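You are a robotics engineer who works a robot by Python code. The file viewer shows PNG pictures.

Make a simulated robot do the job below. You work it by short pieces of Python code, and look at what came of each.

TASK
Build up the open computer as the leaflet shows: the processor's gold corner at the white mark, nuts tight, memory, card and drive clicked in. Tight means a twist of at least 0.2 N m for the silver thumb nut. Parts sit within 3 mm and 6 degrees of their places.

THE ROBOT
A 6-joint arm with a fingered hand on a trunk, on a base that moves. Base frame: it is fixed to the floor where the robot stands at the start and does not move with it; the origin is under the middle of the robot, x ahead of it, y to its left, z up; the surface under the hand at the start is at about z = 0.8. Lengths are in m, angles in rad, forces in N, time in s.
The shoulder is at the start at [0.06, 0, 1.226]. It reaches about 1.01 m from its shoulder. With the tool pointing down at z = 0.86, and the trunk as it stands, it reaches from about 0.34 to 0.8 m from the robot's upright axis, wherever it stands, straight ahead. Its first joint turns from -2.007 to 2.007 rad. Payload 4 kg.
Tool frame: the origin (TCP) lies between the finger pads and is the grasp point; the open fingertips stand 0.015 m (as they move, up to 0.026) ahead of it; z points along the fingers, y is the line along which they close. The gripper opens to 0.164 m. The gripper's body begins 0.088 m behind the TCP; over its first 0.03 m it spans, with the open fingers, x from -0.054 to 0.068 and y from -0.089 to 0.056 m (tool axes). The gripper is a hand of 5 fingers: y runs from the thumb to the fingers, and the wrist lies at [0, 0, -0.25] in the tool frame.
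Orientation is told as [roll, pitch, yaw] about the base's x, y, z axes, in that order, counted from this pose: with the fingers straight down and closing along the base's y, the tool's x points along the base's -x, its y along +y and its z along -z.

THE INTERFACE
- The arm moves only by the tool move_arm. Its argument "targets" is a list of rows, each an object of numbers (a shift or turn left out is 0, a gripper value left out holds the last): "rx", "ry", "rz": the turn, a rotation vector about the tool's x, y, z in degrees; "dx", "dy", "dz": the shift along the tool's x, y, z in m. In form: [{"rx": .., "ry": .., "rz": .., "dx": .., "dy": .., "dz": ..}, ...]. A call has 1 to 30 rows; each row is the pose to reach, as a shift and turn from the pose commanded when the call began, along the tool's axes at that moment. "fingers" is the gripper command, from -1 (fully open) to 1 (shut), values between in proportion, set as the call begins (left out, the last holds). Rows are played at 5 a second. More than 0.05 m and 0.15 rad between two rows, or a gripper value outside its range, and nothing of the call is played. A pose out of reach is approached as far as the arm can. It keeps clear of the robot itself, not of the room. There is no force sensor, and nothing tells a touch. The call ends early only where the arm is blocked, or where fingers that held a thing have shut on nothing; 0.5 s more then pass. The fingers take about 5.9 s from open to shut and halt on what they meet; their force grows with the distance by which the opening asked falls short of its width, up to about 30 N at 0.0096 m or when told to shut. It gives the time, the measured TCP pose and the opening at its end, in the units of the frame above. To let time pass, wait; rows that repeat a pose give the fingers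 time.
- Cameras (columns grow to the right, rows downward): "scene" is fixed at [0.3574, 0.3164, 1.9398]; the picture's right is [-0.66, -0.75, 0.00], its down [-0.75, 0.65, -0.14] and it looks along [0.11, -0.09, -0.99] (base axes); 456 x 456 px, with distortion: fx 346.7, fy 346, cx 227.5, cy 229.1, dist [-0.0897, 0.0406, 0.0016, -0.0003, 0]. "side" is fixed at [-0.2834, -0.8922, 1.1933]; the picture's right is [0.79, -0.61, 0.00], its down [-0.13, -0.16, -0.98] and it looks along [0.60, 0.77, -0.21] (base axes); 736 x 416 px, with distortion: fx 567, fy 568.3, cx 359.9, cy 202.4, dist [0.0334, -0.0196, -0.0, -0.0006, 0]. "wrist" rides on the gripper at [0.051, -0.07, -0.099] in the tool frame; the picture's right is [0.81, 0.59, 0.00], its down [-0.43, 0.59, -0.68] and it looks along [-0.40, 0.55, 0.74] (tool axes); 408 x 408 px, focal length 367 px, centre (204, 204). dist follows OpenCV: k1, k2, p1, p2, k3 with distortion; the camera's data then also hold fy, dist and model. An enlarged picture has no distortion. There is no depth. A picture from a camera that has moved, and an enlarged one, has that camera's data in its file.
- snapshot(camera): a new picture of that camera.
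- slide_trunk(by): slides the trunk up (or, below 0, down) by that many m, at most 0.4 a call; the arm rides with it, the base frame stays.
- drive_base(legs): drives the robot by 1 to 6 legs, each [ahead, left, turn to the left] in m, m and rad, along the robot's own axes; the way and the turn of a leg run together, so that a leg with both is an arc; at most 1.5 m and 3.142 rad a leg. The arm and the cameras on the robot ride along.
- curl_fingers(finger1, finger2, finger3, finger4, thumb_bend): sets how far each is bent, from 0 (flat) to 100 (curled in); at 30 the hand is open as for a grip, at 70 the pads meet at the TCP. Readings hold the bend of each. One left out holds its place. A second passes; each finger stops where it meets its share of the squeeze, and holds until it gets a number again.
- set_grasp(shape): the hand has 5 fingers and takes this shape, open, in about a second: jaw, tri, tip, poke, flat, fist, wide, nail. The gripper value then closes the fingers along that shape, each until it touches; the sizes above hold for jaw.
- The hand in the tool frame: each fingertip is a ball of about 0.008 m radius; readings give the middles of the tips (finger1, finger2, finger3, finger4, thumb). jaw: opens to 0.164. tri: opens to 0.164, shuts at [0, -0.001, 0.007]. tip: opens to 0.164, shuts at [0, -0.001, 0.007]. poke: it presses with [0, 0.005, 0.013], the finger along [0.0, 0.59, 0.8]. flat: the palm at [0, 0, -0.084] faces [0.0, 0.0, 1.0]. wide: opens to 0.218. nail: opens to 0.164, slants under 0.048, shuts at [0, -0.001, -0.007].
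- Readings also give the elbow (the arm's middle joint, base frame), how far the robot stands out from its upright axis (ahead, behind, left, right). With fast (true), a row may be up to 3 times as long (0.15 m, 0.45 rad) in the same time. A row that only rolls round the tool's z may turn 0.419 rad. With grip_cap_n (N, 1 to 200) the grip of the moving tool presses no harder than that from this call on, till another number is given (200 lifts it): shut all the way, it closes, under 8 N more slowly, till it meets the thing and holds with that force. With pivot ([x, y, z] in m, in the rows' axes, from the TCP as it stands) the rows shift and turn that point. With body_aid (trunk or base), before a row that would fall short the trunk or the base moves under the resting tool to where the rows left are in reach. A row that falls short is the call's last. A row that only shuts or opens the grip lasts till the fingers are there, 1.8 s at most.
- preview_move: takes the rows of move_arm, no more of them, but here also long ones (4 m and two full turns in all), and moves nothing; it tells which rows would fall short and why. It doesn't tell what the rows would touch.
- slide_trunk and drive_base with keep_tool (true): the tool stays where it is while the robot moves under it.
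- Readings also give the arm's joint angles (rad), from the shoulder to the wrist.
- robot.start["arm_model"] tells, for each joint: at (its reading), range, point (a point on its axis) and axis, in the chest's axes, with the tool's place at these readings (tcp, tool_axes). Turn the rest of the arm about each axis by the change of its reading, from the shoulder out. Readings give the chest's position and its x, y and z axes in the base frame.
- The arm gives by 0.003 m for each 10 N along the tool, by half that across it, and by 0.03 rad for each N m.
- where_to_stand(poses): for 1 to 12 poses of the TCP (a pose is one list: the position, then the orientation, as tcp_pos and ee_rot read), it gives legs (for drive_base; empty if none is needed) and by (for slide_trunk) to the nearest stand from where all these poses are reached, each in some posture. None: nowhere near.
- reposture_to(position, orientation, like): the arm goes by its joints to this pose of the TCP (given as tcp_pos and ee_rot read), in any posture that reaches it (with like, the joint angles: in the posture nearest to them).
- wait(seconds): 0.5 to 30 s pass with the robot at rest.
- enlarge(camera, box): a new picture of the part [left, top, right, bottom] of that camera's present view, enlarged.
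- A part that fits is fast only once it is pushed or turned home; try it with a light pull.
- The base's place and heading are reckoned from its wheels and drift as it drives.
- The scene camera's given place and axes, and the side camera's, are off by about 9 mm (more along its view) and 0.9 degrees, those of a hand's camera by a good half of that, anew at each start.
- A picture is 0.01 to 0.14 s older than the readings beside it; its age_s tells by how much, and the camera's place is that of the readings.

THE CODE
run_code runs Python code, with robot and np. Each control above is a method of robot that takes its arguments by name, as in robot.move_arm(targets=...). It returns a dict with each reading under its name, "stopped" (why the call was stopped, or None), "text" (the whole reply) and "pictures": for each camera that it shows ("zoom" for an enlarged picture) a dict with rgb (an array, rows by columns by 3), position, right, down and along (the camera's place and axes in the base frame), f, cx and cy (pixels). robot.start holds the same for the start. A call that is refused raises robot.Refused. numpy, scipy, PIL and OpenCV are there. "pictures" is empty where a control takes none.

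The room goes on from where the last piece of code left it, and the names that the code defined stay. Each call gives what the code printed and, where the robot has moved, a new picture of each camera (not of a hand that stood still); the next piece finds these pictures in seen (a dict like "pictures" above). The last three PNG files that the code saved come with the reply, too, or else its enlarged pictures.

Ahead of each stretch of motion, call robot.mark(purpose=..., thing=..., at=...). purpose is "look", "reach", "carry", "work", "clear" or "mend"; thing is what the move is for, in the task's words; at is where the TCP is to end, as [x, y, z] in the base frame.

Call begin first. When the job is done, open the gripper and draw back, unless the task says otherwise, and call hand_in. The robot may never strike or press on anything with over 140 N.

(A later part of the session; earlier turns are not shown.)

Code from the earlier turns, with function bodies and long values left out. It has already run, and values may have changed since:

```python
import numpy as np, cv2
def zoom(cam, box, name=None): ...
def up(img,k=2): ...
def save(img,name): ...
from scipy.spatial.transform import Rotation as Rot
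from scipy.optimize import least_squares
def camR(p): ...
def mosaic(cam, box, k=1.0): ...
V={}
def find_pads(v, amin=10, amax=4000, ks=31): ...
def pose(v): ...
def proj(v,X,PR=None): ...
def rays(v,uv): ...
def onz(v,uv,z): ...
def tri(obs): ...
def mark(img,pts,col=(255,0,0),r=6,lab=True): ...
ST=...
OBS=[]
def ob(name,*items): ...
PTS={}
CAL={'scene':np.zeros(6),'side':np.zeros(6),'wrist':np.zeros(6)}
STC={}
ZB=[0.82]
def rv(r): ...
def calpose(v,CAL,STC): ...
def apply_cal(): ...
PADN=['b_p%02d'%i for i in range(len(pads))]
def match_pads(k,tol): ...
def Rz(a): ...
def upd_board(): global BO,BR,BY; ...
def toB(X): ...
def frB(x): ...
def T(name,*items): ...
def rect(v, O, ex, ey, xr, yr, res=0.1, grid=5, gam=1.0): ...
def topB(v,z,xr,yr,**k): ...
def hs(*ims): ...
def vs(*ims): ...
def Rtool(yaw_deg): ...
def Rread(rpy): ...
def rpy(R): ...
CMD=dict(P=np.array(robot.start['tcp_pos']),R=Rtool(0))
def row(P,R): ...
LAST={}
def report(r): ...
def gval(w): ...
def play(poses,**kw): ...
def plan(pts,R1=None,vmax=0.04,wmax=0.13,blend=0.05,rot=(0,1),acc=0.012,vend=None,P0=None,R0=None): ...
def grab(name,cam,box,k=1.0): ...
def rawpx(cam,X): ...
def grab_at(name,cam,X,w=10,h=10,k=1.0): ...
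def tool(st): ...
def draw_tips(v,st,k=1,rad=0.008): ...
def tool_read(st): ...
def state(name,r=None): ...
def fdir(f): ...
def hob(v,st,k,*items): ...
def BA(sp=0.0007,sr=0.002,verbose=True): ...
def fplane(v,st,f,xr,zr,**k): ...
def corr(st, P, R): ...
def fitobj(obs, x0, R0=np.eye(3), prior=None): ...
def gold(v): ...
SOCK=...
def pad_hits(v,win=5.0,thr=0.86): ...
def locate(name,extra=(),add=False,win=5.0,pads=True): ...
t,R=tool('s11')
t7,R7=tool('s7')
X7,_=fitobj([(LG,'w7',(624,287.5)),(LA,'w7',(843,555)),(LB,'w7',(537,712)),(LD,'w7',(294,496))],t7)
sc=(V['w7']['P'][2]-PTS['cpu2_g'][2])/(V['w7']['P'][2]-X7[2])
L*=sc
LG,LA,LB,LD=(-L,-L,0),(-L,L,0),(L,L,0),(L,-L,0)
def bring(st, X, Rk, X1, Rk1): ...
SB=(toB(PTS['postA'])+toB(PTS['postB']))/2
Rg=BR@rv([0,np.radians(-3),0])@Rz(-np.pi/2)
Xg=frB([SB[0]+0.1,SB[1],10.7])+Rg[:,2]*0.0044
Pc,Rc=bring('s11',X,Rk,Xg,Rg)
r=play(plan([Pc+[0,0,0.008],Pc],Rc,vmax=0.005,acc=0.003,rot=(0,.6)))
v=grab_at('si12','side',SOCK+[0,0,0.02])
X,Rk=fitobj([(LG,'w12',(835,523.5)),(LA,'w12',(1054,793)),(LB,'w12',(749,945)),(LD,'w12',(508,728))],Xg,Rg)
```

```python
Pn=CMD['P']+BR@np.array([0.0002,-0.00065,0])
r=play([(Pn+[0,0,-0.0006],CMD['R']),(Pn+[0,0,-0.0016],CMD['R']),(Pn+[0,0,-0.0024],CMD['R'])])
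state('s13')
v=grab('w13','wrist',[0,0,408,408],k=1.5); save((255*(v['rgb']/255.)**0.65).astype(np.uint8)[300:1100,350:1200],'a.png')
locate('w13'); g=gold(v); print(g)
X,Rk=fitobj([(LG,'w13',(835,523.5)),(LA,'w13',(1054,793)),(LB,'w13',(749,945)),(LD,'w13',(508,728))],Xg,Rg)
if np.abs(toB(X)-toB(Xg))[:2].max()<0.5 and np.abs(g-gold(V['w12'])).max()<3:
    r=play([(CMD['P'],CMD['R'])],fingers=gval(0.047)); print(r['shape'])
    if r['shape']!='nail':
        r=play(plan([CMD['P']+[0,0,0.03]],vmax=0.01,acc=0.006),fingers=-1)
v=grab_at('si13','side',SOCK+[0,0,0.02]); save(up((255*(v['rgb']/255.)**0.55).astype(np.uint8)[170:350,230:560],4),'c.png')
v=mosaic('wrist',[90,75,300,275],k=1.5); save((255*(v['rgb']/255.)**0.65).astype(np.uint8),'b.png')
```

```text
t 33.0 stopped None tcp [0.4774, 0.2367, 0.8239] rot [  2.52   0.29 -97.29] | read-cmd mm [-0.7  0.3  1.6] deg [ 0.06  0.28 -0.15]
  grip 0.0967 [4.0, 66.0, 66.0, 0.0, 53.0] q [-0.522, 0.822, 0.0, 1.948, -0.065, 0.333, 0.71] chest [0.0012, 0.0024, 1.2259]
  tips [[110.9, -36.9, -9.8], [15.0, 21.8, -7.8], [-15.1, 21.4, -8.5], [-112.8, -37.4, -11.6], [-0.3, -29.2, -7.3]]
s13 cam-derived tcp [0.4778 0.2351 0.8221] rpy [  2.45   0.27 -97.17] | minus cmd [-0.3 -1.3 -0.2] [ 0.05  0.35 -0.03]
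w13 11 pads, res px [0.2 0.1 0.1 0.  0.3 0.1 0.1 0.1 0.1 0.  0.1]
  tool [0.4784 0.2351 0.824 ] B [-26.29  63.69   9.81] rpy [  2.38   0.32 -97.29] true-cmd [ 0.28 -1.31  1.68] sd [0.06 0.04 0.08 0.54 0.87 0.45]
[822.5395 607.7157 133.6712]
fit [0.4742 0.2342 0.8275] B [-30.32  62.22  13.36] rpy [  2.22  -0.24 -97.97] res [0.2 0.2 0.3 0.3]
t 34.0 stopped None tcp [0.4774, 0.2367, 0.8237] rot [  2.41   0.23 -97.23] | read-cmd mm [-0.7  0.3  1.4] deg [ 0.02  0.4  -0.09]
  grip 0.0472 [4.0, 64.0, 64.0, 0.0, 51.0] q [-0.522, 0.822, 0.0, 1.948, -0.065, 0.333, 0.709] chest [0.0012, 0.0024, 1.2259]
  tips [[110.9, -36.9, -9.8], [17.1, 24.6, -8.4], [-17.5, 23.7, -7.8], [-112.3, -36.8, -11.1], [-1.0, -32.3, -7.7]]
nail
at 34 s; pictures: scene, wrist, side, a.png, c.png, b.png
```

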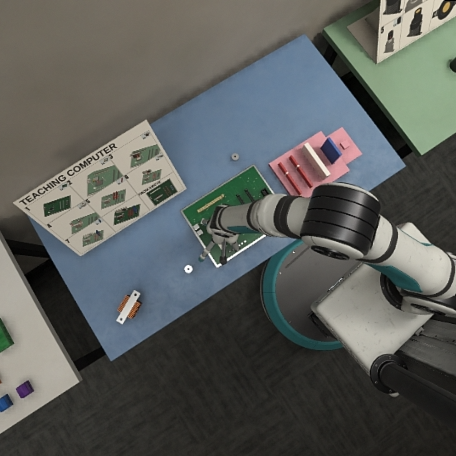

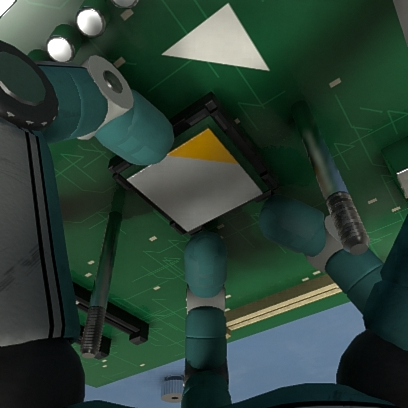

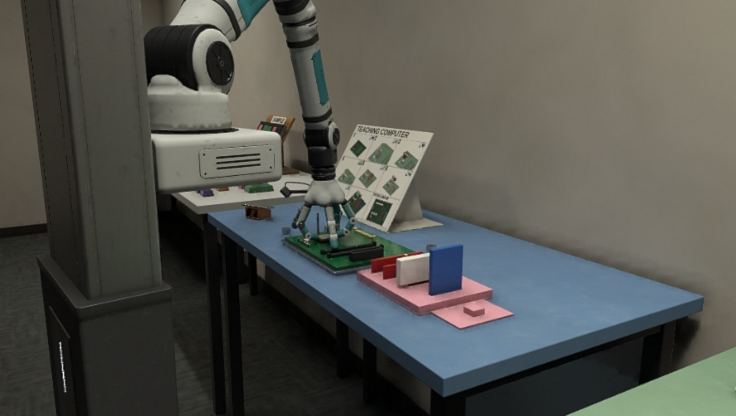

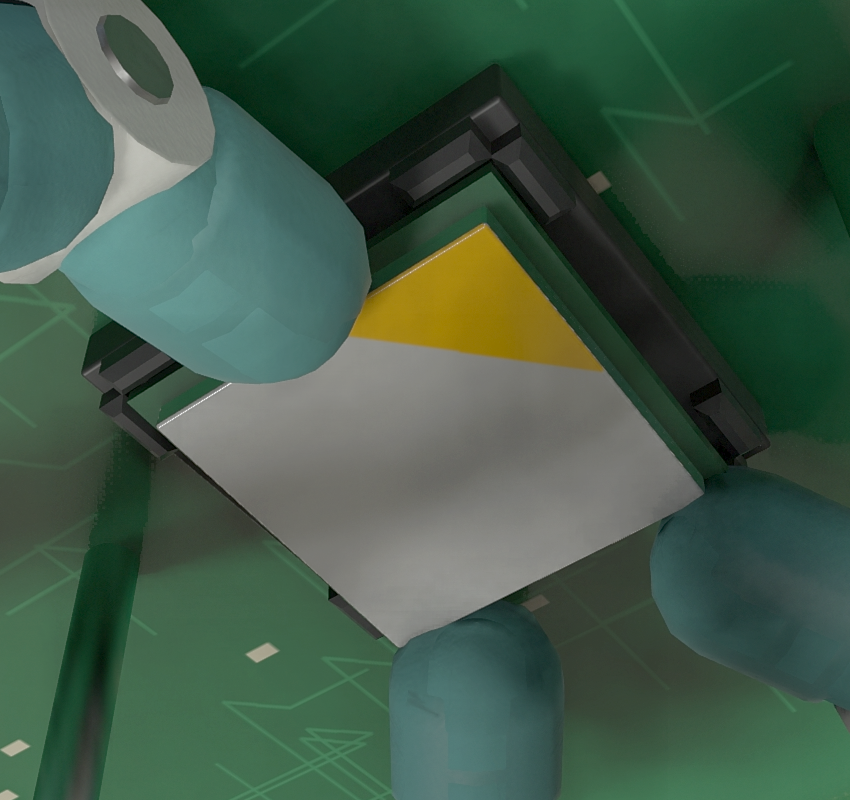

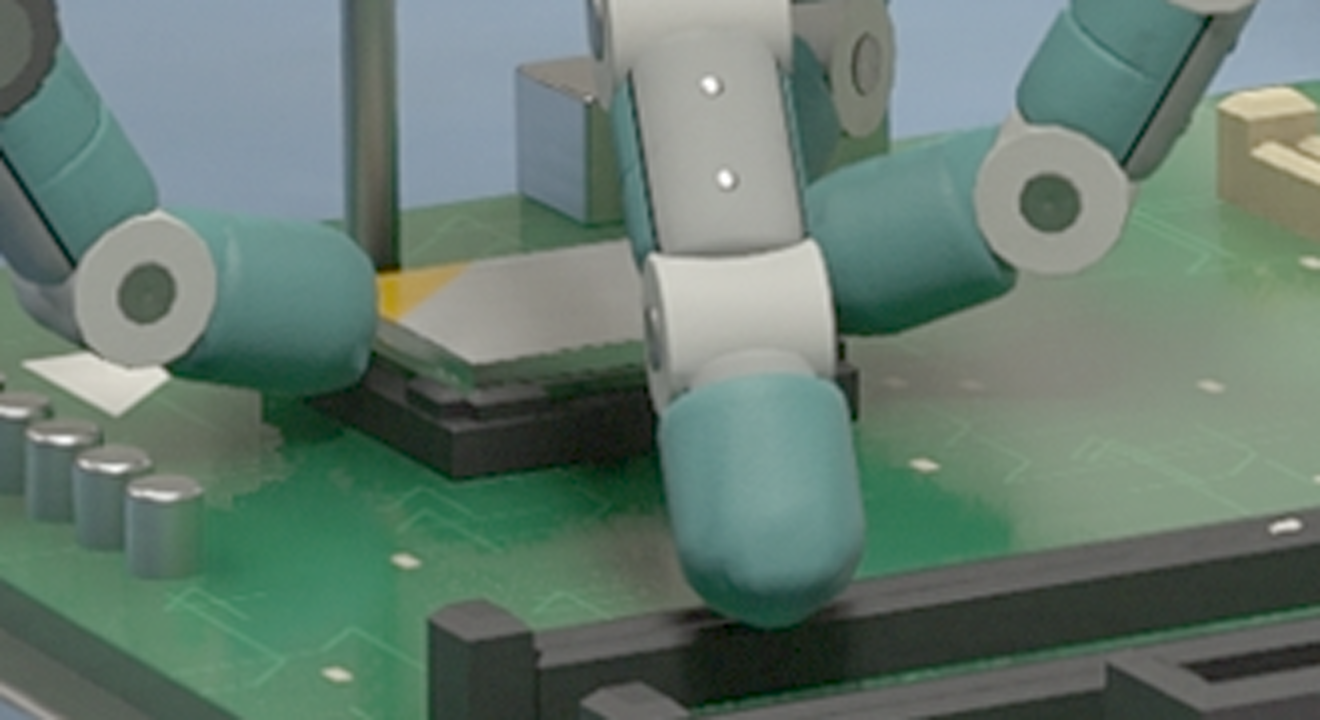

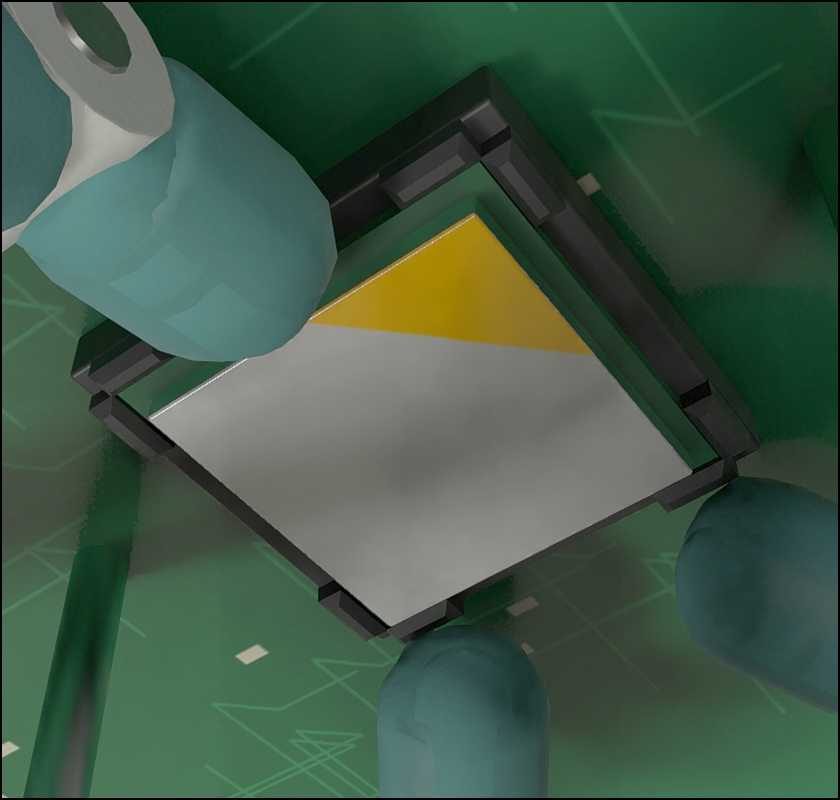

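```python
X,Rk=fitobj([(LG,'w13',(835,512.5)),(LA,'w13',(1053,771)),(LB,'w13',(751,925)),(LD,'w13',(510,718))],Xg,Rg)
P=CMD['P']
robot.mark(purpose='clear',thing='processor',at=[float(P[0]),float(P[1]),0.925])
r=play(plan([[P[0],P[1],0.925]],Rtool(-95),vmax=0.025,acc=0.008,rot=(0.2,1)),grip_cap_n=20)
COOL=(PTS['hole1']+PTS['hole2'])/2
robot.mark(purpose='reach',thing='cooler',at=[float(COOL[0]),float(COOL[1]),0.828])
report(robot.set_grasp(shape='tri'))
b0=np.array(LAST['r']['robot x, y, heading'])
r=robot.drive_base(legs=[[0,0.09,0]]); b1=np.array(r['robot x, y, heading']); print(b0,b1)
D=Rz(b1[2]-b0[2]); CMD['P']=D@(CMD['P']-np.r_[b0[:2],0])+np.r_[b1[:2],0]; CMD['R']=D@CMD['R']; report(r)
state('s14'); v=grab('w14','wrist',[0,0,408,300],k=1.5); locate('w14',win=9)
```

```text
fit [0.474  0.2346 0.8259] B [-30.61  62.6   11.75] rpy [ -0.2   -0.23 -97.75] res [0.2 0.3 0.4 0.2]
t 35.9 stopped None tcp [0.4788, 0.2349, 0.9267] rot [ -0.17  -0.11 -95.23] | read-cmd mm [ 0.7 -1.5  1.7] deg [-0.1   0.18 -0.23]
  grip 0.0483 [0.0, 63.0, 63.0, 0.0, 52.0] q [-0.51, 0.588, 0.0, 1.986, 0.002, 0.567, 0.599] chest [0.0012, 0.0023, 1.2259]
  tips [[112.9, -36.2, -10.2], [18.2, 25.2, -8.5], [-17.5, 25.7, -7.7], [-112.3, -36.8, -11.1], [-1.0, -32.3, -7.7]]
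t 36.8 stopped None tcp [0.4785, 0.2348, 0.9263] rot [ -0.23  -0.11 -95.23] | read-cmd mm [ 0.4 -1.6  1.3] deg [-0.09  0.24 -0.23]
  grip 0.1567 [0.0, 30.0, 31.0, 0.0, 32.0] q [-0.51, 0.588, 0.0, 1.986, 0.002, 0.567, 0.6] chest [0.0011, 0.0023, 1.2259]
  tips [[112.9, -36.2, -10.2], [51.5, 72.1, 6.9], [-52.1, 71.4, 7.1], [-112.3, -36.8, -11.1], [0.1, -88.0, 6.7]]
[0.0025 0.0001 0.001 ] [ 0.0005  0.0887 -0.003 ]
t 38.6 stopped None tcp [0.4787, 0.3244, 0.9262] rot [ -0.23  -0.23 -95.34] | read-cmd mm [1.6 1.3 1.2] deg [-0.21  0.25 -0.11]
  grip 0.1628 [0.0, 30.0, 30.0, 0.0, 31.0] q [-0.511, 0.59, 0.0, 1.986, 0.0, 0.569, 0.6] chest [0.0027, 0.0927, 1.2259]
  tips [[112.9, -36.2, -10.2], [53.1, 73.3, 7.5], [-52.5, 73.8, 6.7], [-112.3, -36.8, -11.1], [-0.8, -90.1, 6.0]]
s14 cam-derived tcp [0.4788 0.3248 0.9248] rpy [ -0.21  -0.15 -95.32] | minus cmd [ 1.7  1.7 -0.2] [-0.13  0.23 -0.09]
w14 17 pads, res px [0.1 0.3 0.1 0.  0.1 0.1 0.2 0.1 0.2 0.2 0.  0.1 0.1 0.2 0.3 0.2 0.3]
  tool [0.4788 0.325  0.9255] B [-38.1  152.82 111.37] rpy [ -0.24  -0.15 -95.23] true-cmd [1.69 1.91 0.53] sd [0.18 0.13 0.22 0.94 1.26 0.61]
at 39 s; pictures: scene, wrist, side, 350_zoom.png, 351_zoom.png, 352_zoom.png
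```

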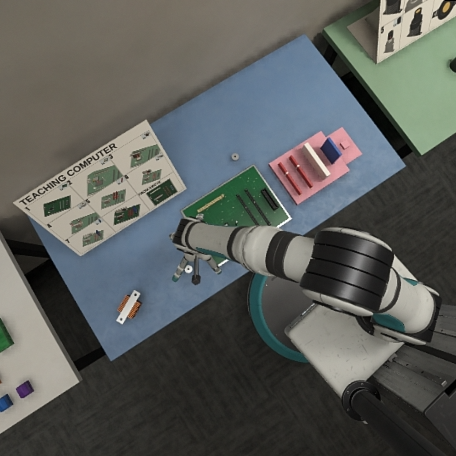

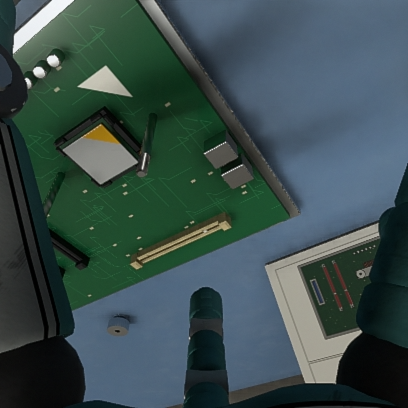

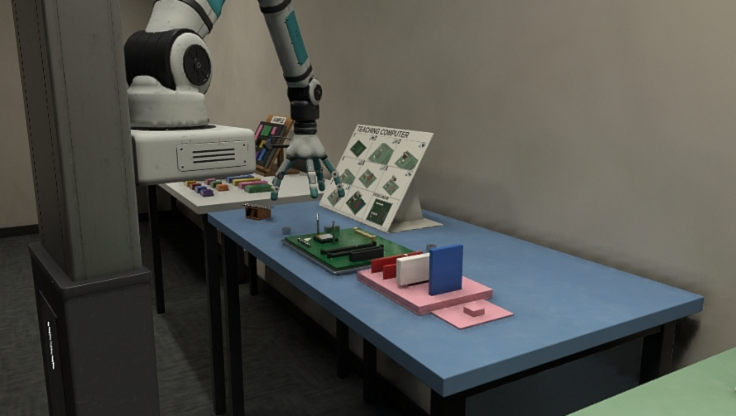

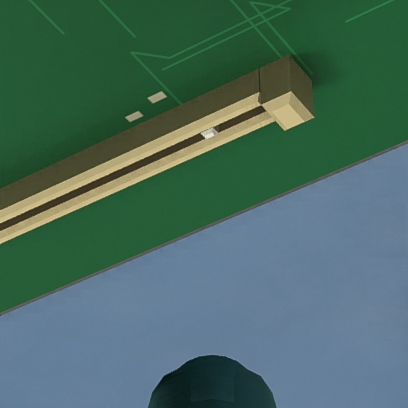

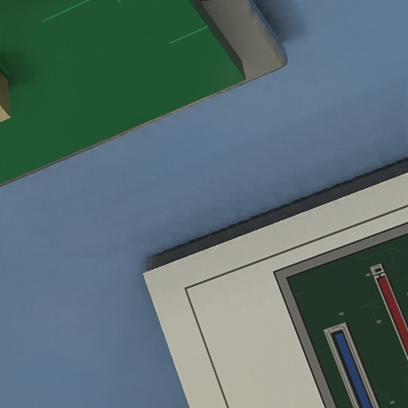

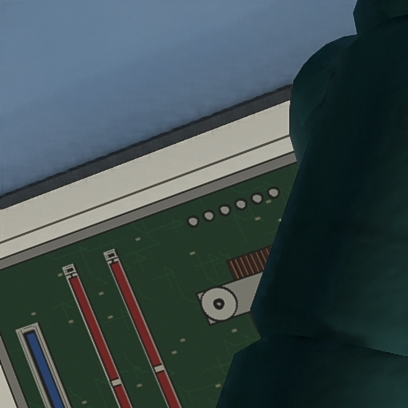

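```python
CMD['P']=tool('s14')[0].copy()
v=grab_at('si14','side',SOCK)
save(hs(rect(v,frB([SB[0],SB[1]-17.8,0]),BR[:,0],BR[:,2],(-28,28),(-3,22),res=0.07,gam=.6),topB(V['w14'],10.6,(-58,-2),(34,90),res=0.08,gam=0.6)),'a.png')
COOL=(PTS['hole1']+PTS['hole2'])/2; e=PTS['hole2']-PTS['hole1']; CY=np.degrees(np.arctan2(e[1],e[0])); print(COOL,CY,np.linalg.norm(e))
R1=Rtool(CY-180); G=COOL+[0,0,-0.0095]+R1[:,1]*0.0036
pl=plan([[G[0],G[1],0.92],G],R1,vmax=0.025,blend=0.05,rot=(0,0.75),acc=0.006); print(len(pl))
r=play(pl,fingers=gval(0.069))
state('s15')
save(grab('w15','wrist',[0,0,408,408],k=2)['rgb'],'b.png')
v=grab_at('si15','side',COOL); save(up((255*(v['rgb']/255.)**0.65).astype(np.uint8),2),'c.png')
```

```text
[0.4919 0.6214 0.8365] 109.60590577771728 0.08772740989944905
20
t 42.8 stopped None tcp [0.4948, 0.622, 0.8269] rot [ -0.29  -0.06 -70.42] | read-cmd mm [-0.5 -0.6 -0.1] deg [-0.15  0.25 -0.02]
  grip 0.0688 [4.0, 53.0, 53.0, 0.0, 53.0] q [-0.885, 1.243, 0.0, 1.007, 0.002, 0.894, 0.541] chest [0.0023, 0.093, 1.2249]
  tips [[110.1, -34.8, -7.7], [25.4, 34.0, 7.0], [-24.4, 34.6, 6.9], [-110.1, -35.1, -8.3], [-0.1, -42.5, 7.4]]
s15 cam-derived tcp [0.496  0.6217 0.8265] rpy [ -0.18  -0.1  -70.44] | minus cmd [ 0.7 -0.9 -0.5] [-0.15  0.14 -0.04]
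at 43 s; pictures: scene, wrist, side, a.png, b.png, c.png
```

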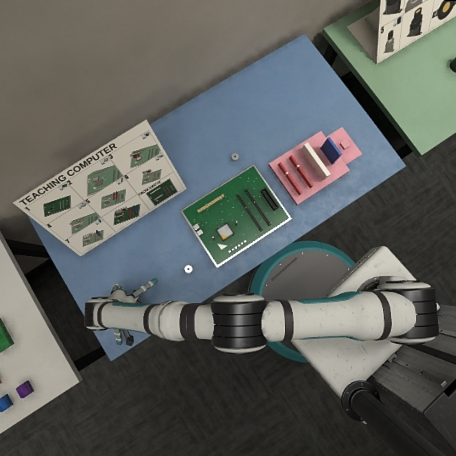

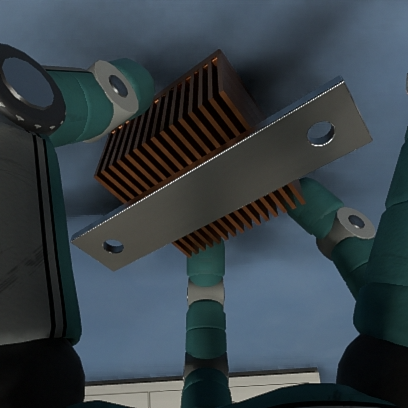

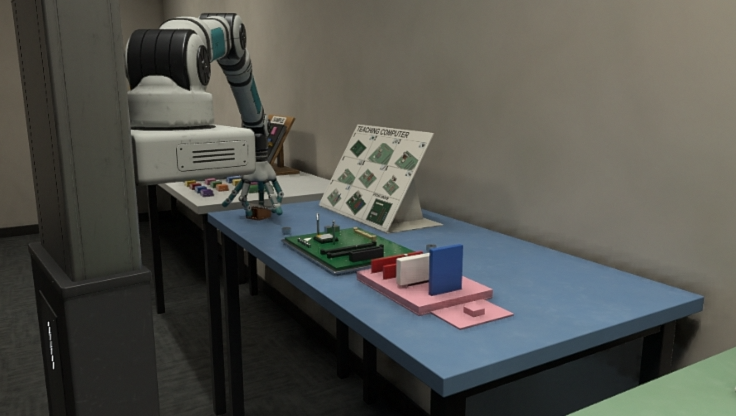

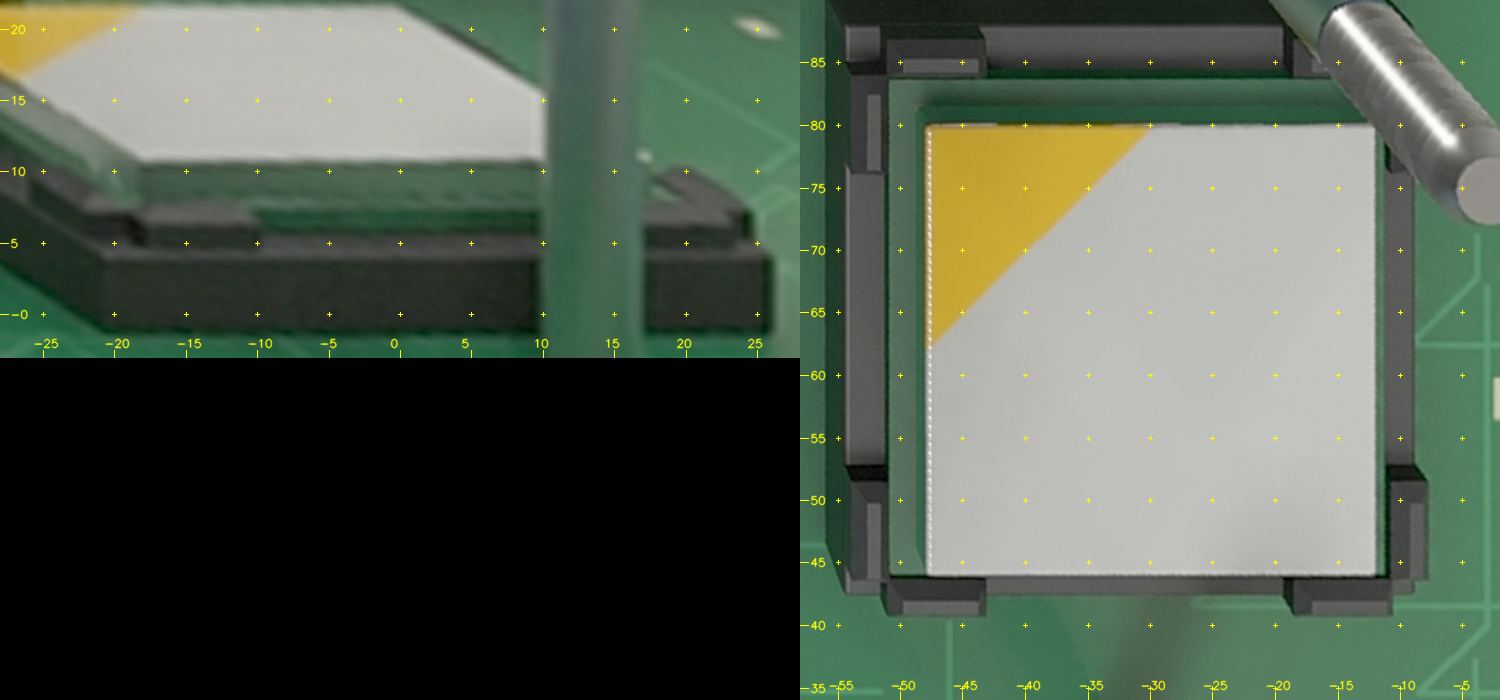

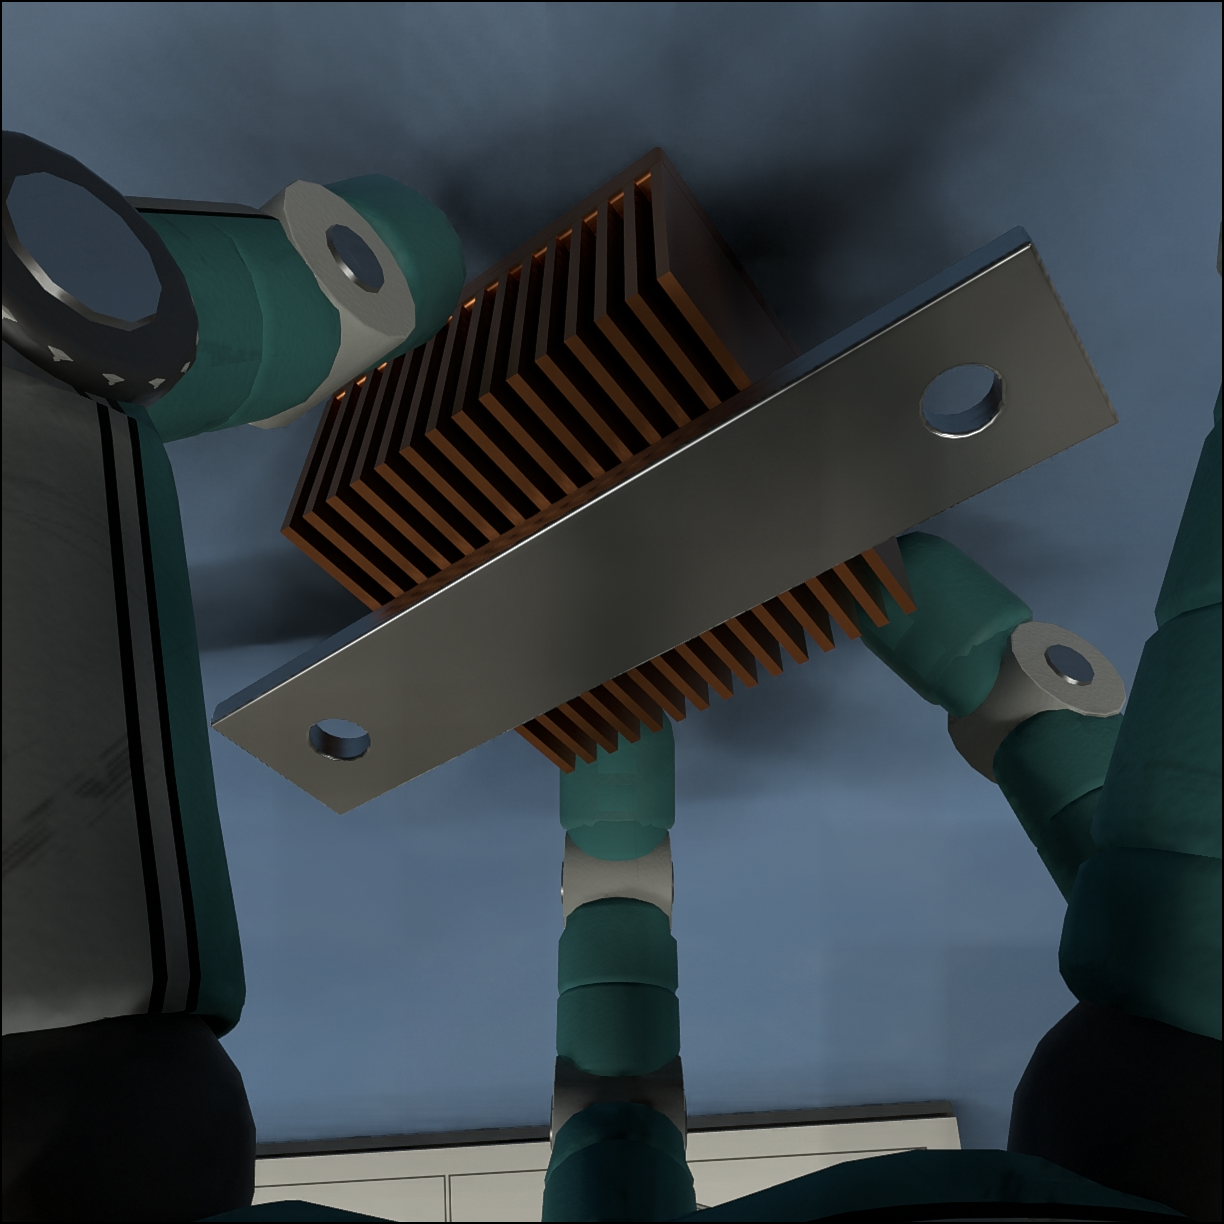

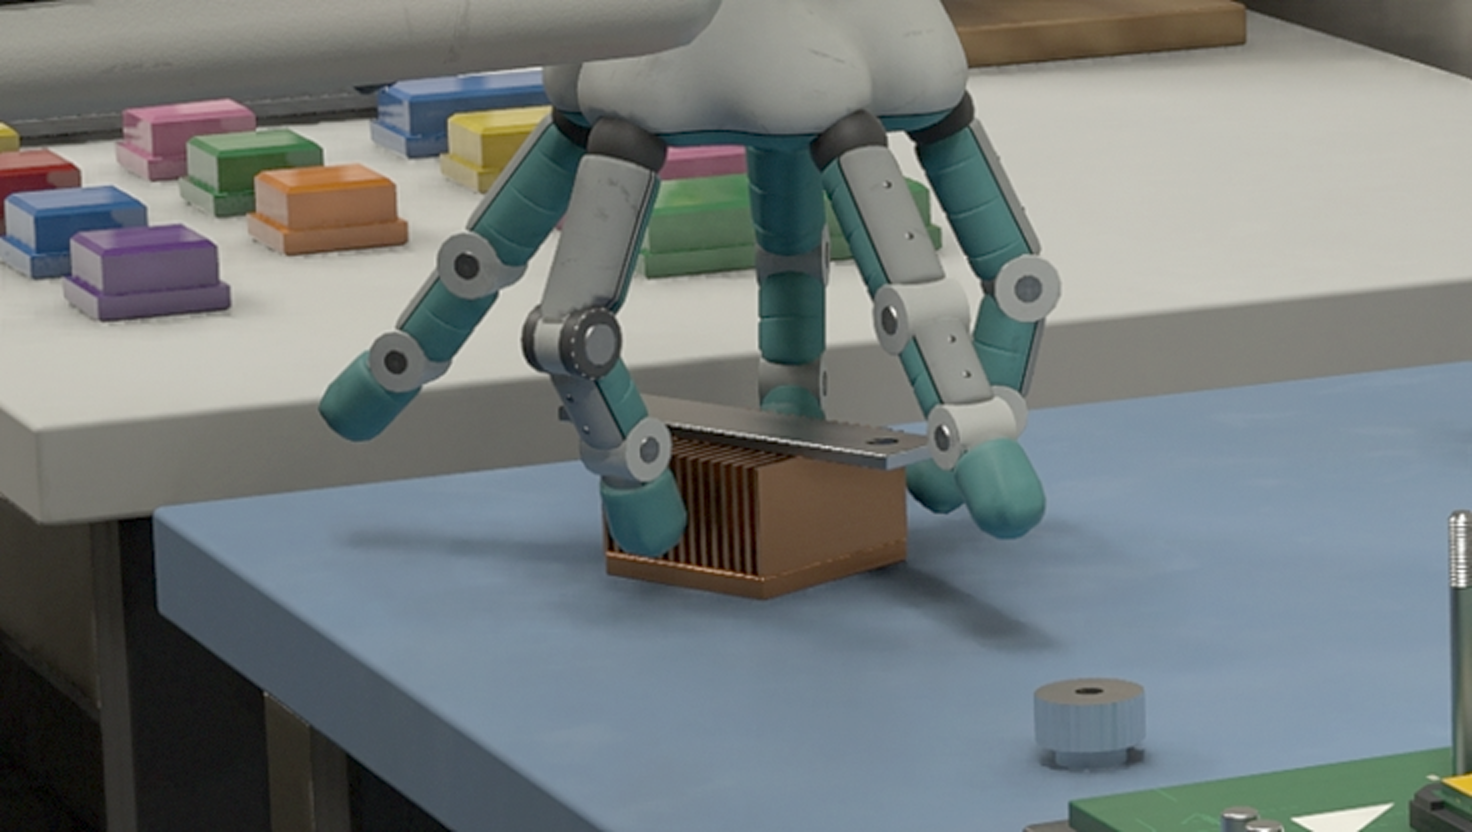

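```python
locate('w15',[('hole2',(962,400)),('hole1',(339.5,739.5))],pads=False)
t,R=tool('s15'); RC=Rz(np.radians(CY)); print('cooler in tool',(COOL-t)@R*1e3)
CP={'h+':(962,400),'h-':(339.5,739.5),'b++':(1031,243),'b+-':(1118,423),'b-+':(212,724),'b--':(342,815)}
CM={k:(onz(V['w15'],uv,COOL[2])[0]-COOL)@RC*1e3 for k,uv in CP.items()}
for k,uv in {'f++':(670,272),'f-+':(280,530),'f+-':(916,610),'f--':(567,774)}.items(): CM[k]=(onz(V['w15'],uv,COOL[2]-0.004)[0]-COOL)@RC*1e3; CP[k]=uv
CP['g++']=(659,147); CM['g++']=(onz(V['w15'],CP['g++'],COOL[2]-0.038)[0]-COOL)@RC*1e3
for k in CM: print(k,np.round(CM[k],2))
r=play([(CMD['P'],CMD['R'])],fingers=gval(0.048),grip_cap_n=15)
state('s16')
save(grab('w16','wrist',[0,0,408,408],k=2)['rgb'],'b.png')
v=grab_at('si16','side',COOL); save(up((255*(v['rgb']/255.)**0.65).astype(np.uint8),2),'c.png')
```

```text
w15 0 pads, res px [0. 0.]
  tool [0.4961 0.6215 0.8268] B [-60.95 448.94  12.61] rpy [ -0.18  -0.1  -70.44] true-cmd [ 0.79 -1.12 -0.18] sd [0.14 0.06 0.17 1.78 1.97 1.47]
cooler in tool [ 1.3046 -4.0011 -9.671 ]
h+ [43.86  0.    0.  ]
h- [-43.87  -0.     0.  ]
b++ [55.64 11.59  0.  ]
b+- [ 55.53 -11.86   0.  ]
b-+ [-55.01  11.94   0.  ]
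b-- [-55.44 -11.79   0.  ]
f++ [26.97 26.74 -4.  ]
f-+ [-26.74  27.13  -4.  ]
f+- [ 26.68 -27.34  -4.  ]
f-- [-27.19 -27.21  -4.  ]
g++ [ 26.61  26.2  -38.  ]
t 44.1 stopped None tcp [0.4945, 0.6217, 0.8264] rot [ -0.29  -0.06 -70.42] | read-cmd mm [-0.8 -0.9 -0.6] deg [-0.15  0.25 -0.02]
  grip 0.0555 [15.0, 57.0, 57.0, 14.0, 56.0] q [-0.885, 1.243, 0.0, 1.009, 0.003, 0.892, 0.541] chest [0.0023, 0.093, 1.2249]
  tips [[102.7, -33.3, -1.7], [19.1, 29.5, 5.8], [-18.6, 29.0, 5.9], [-102.7, -33.8, -3.2], [1.0, -35.1, 6.5]]
s16 cam-derived tcp [0.4957 0.6215 0.826 ] rpy [ -0.18  -0.09 -70.44] | minus cmd [ 0.4 -1.1 -1. ] [-0.15  0.13 -0.04]
at 44 s; pictures: scene, wrist, side, b.png, c.png
```

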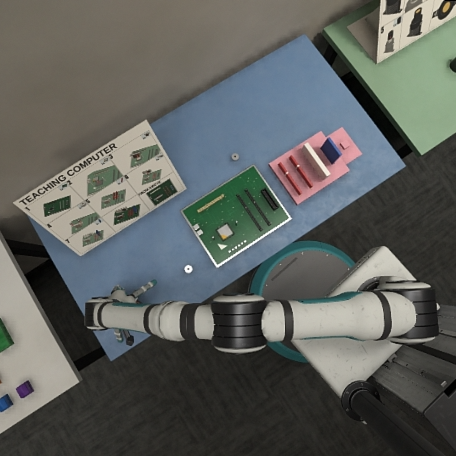

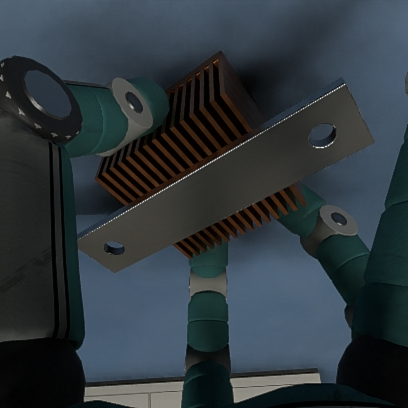

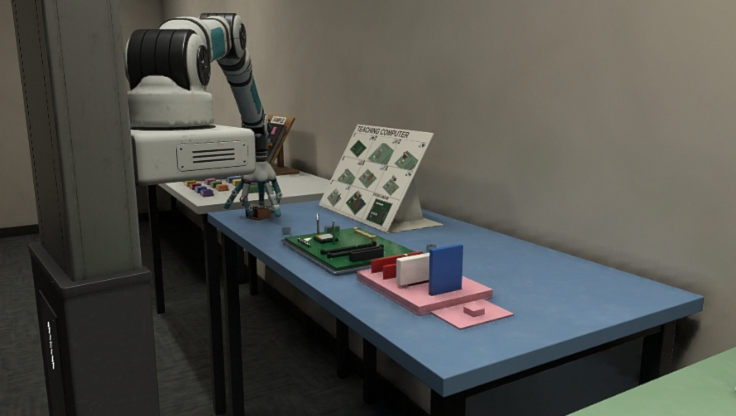

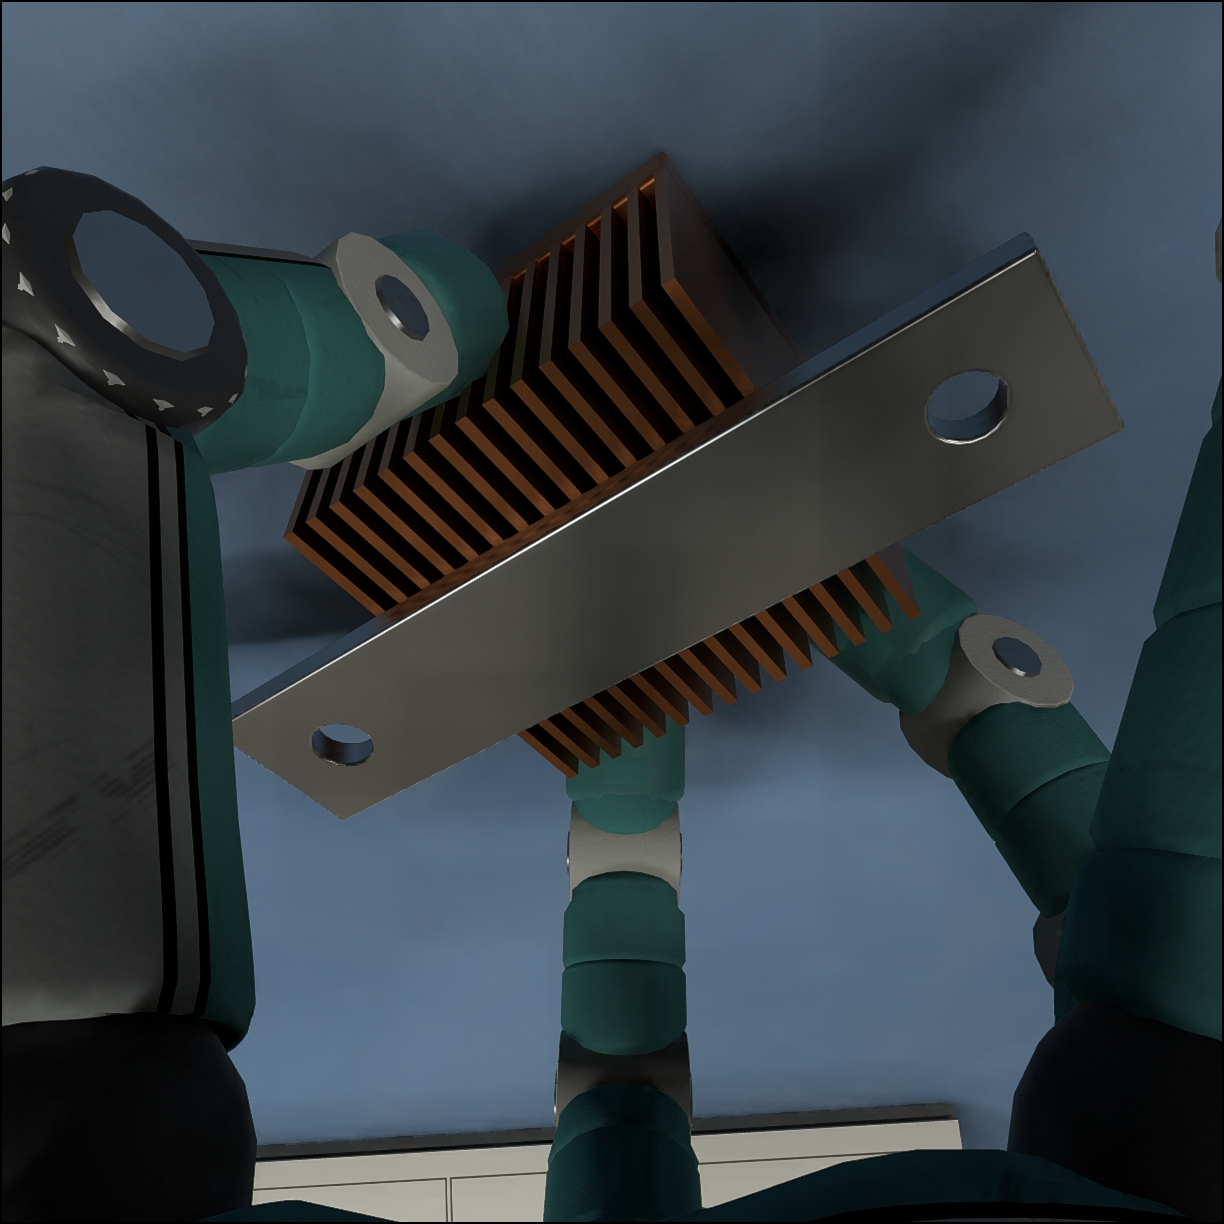

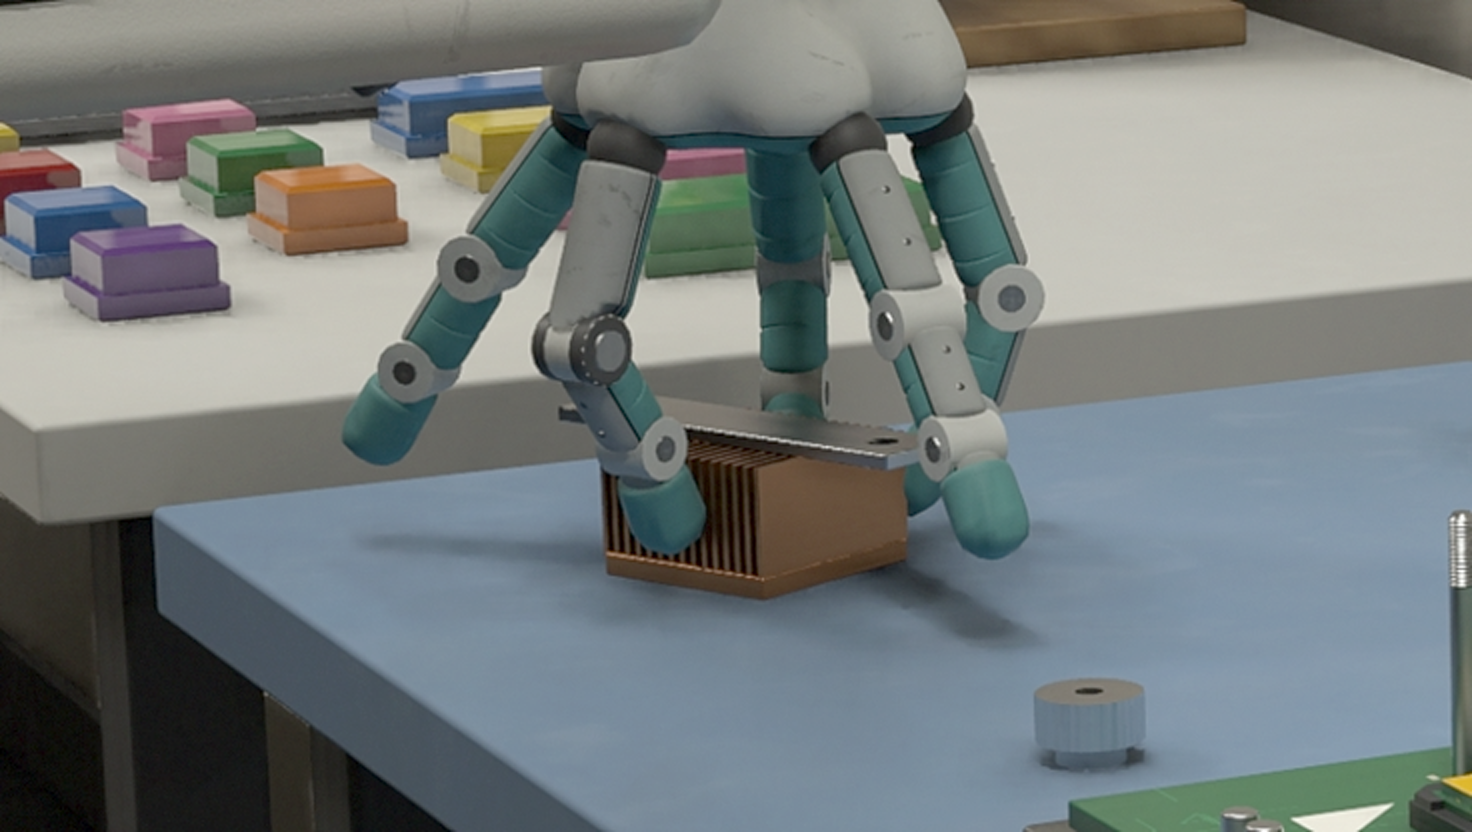

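```python
def track(va,vb,pts,w=22,s=25):
    def ed(v):
        g=np.sqrt(v['rgb'].astype(np.float32)); g=cv2.GaussianBlur(g,(0,0),1.0)
        return np.sqrt(np.sqrt((cv2.Sobel(g,-1,1,0)**2+cv2.Sobel(g,-1,0,1)**2).sum(2)))
    A,B=ed(va),ed(vb); out={}
    for k,(u,v) in pts.items():
        u0,v0=int(u),int(v); c=cv2.matchTemplate(B[v0-w-s:v0+w+s,u0-w-s:u0+w+s],A[v0-w:v0+w,u0-w:u0+w],cv2.TM_CCOEFF_NORMED); j,i=np.unravel_index(c.argmax(),c.shape)
        out[k]=(u+i-s,v+j-s,round(float(c.max()),2))
    return out
SB=(toB(PTS['postA'])+toB(PTS['postB']))/2
R1=Rtool(np.degrees(BY)-90); H=frB([SB[0],SB[1],73-10.2])-R1@np.array([0.0013,-0.0038,0])
robot.mark(purpose='carry',thing='cooler',at=[float(H[0]),float(H[1]),0.853])
r=play(plan([CMD['P']+[0,0,0.015]],vmax=0.008,acc=0.005))
state('s17'); v=grab('w17','wrist',[0,0,408,408],k=2)
p16={k:a[:2] for k,a in track(V['w15'],V['w16'],{k:CP[k] for k in ('h+','h-','f++','f-+','b+-')}).items()}; p17=track(V['w16'],v,p16); print(p16,p17)
if max(np.abs(np.array(p17[k][:2])-p16[k]).max() for k in p16)<12:
    P=CMD['P']; pl=plan([[P[0],P[1],0.935],[H[0],H[1],0.935],H],R1,vmax=0.035,blend=0.04,rot=(0.15,0.8),acc=0.008); print(len(pl))
    r=play(pl); state('s18')
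    v=grab('w18','wrist',[0,0,408,408],k=1.5); locate('w18')
    v2=grab_at('si18','side',H); save(up((255*(v2['rgb']/255.)**0.65).astype(np.uint8),2),'c.png')
save((255*(v['rgb']/255.)**0.7).astype(np.uint8),'a.png')
```

```text
t 45.3 stopped None tcp [0.4942, 0.6215, 0.8418] rot [ -0.17  -0.06 -70.42] | read-cmd mm [-1.1 -1.1 -0.2] deg [-0.11  0.14 -0.02]
  grip 0.055 [25.0, 57.0, 57.0, 16.0, 56.0] q [-0.885, 1.208, 0.0, 1.033, 0.002, 0.901, 0.541] chest [0.0026, 0.0932, 1.2249]
  tips [[90.9, -30.2, 3.1], [18.5, 27.7, 6.1], [-19.8, 27.9, 5.8], [-100.8, -32.3, -0.6], [0.2, -36.0, 7.7]]
s17 cam-derived tcp [0.4969 0.6216 0.8407] rpy [ -0.25  -0.14 -70.37] | minus cmd [ 1.6 -1.1 -1.2] [-0.22  0.19  0.02]
{'h+': (np.int64(967), np.int64(406)), 'h-': (np.float64(342.5), np.float64(744.5)), 'f++': (np.int64(674), np.int64(277)), 'f-+': (np.int64(283), np.int64(536)), 'b+-': (np.int64(1123), np.int64(429))} {'h+': (np.int64(963), np.int64(398), 0.93), 'h-': (np.float64(338.5), np.float64(739.5), 0.94), 'f++': (np.int64(670), np.int64(269), 0.97), 'f-+': (np.int64(279), np.int64(529), 0.92), 'b+-': (np.int64(1119), np.int64(421), 0.96)}
20
t 49.6 stopped None tcp [0.4772, 0.232, 0.8772] rot [ -0.23  -0.46 -97.86] | read-cmd mm [-1.1 -0.1  0.2] deg [-0.42  0.29 -0.1 ]
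  grip 0.0551 [27.0, 58.0, 57.0, 16.0, 56.0] q [-0.33, 0.648, 0.0, 2.084, -0.01, 0.414, 0.475] chest [0.0017, 0.0917, 1.2257]
  tips [[89.8, -28.7, 4.9], [20.3, 26.4, 6.7], [-21.1, 26.6, 6.3], [-100.8, -32.3, -0.6], [0.3, -36.8, 7.1]]
s18 cam-derived tcp [0.478  0.2311 0.8771] rpy [ -0.13  -0.43 -97.91] | minus cmd [-0.3 -0.9  0.2] [-0.41  0.18 -0.14]
w18 7 pads, res px [0.4 0.1 0.1 0.  0.1 0.3 0. ]
  tool [0.4785 0.2321 0.8768] B [-25.76  60.77  62.64] rpy [ -0.16  -0.43 -97.89] true-cmd [ 0.24  0.07 -0.16] sd [0.18 0.12 0.38 1.78 1.76 0.75]
at 50 s; pictures: scene, wrist, side, c.png, a.png
```

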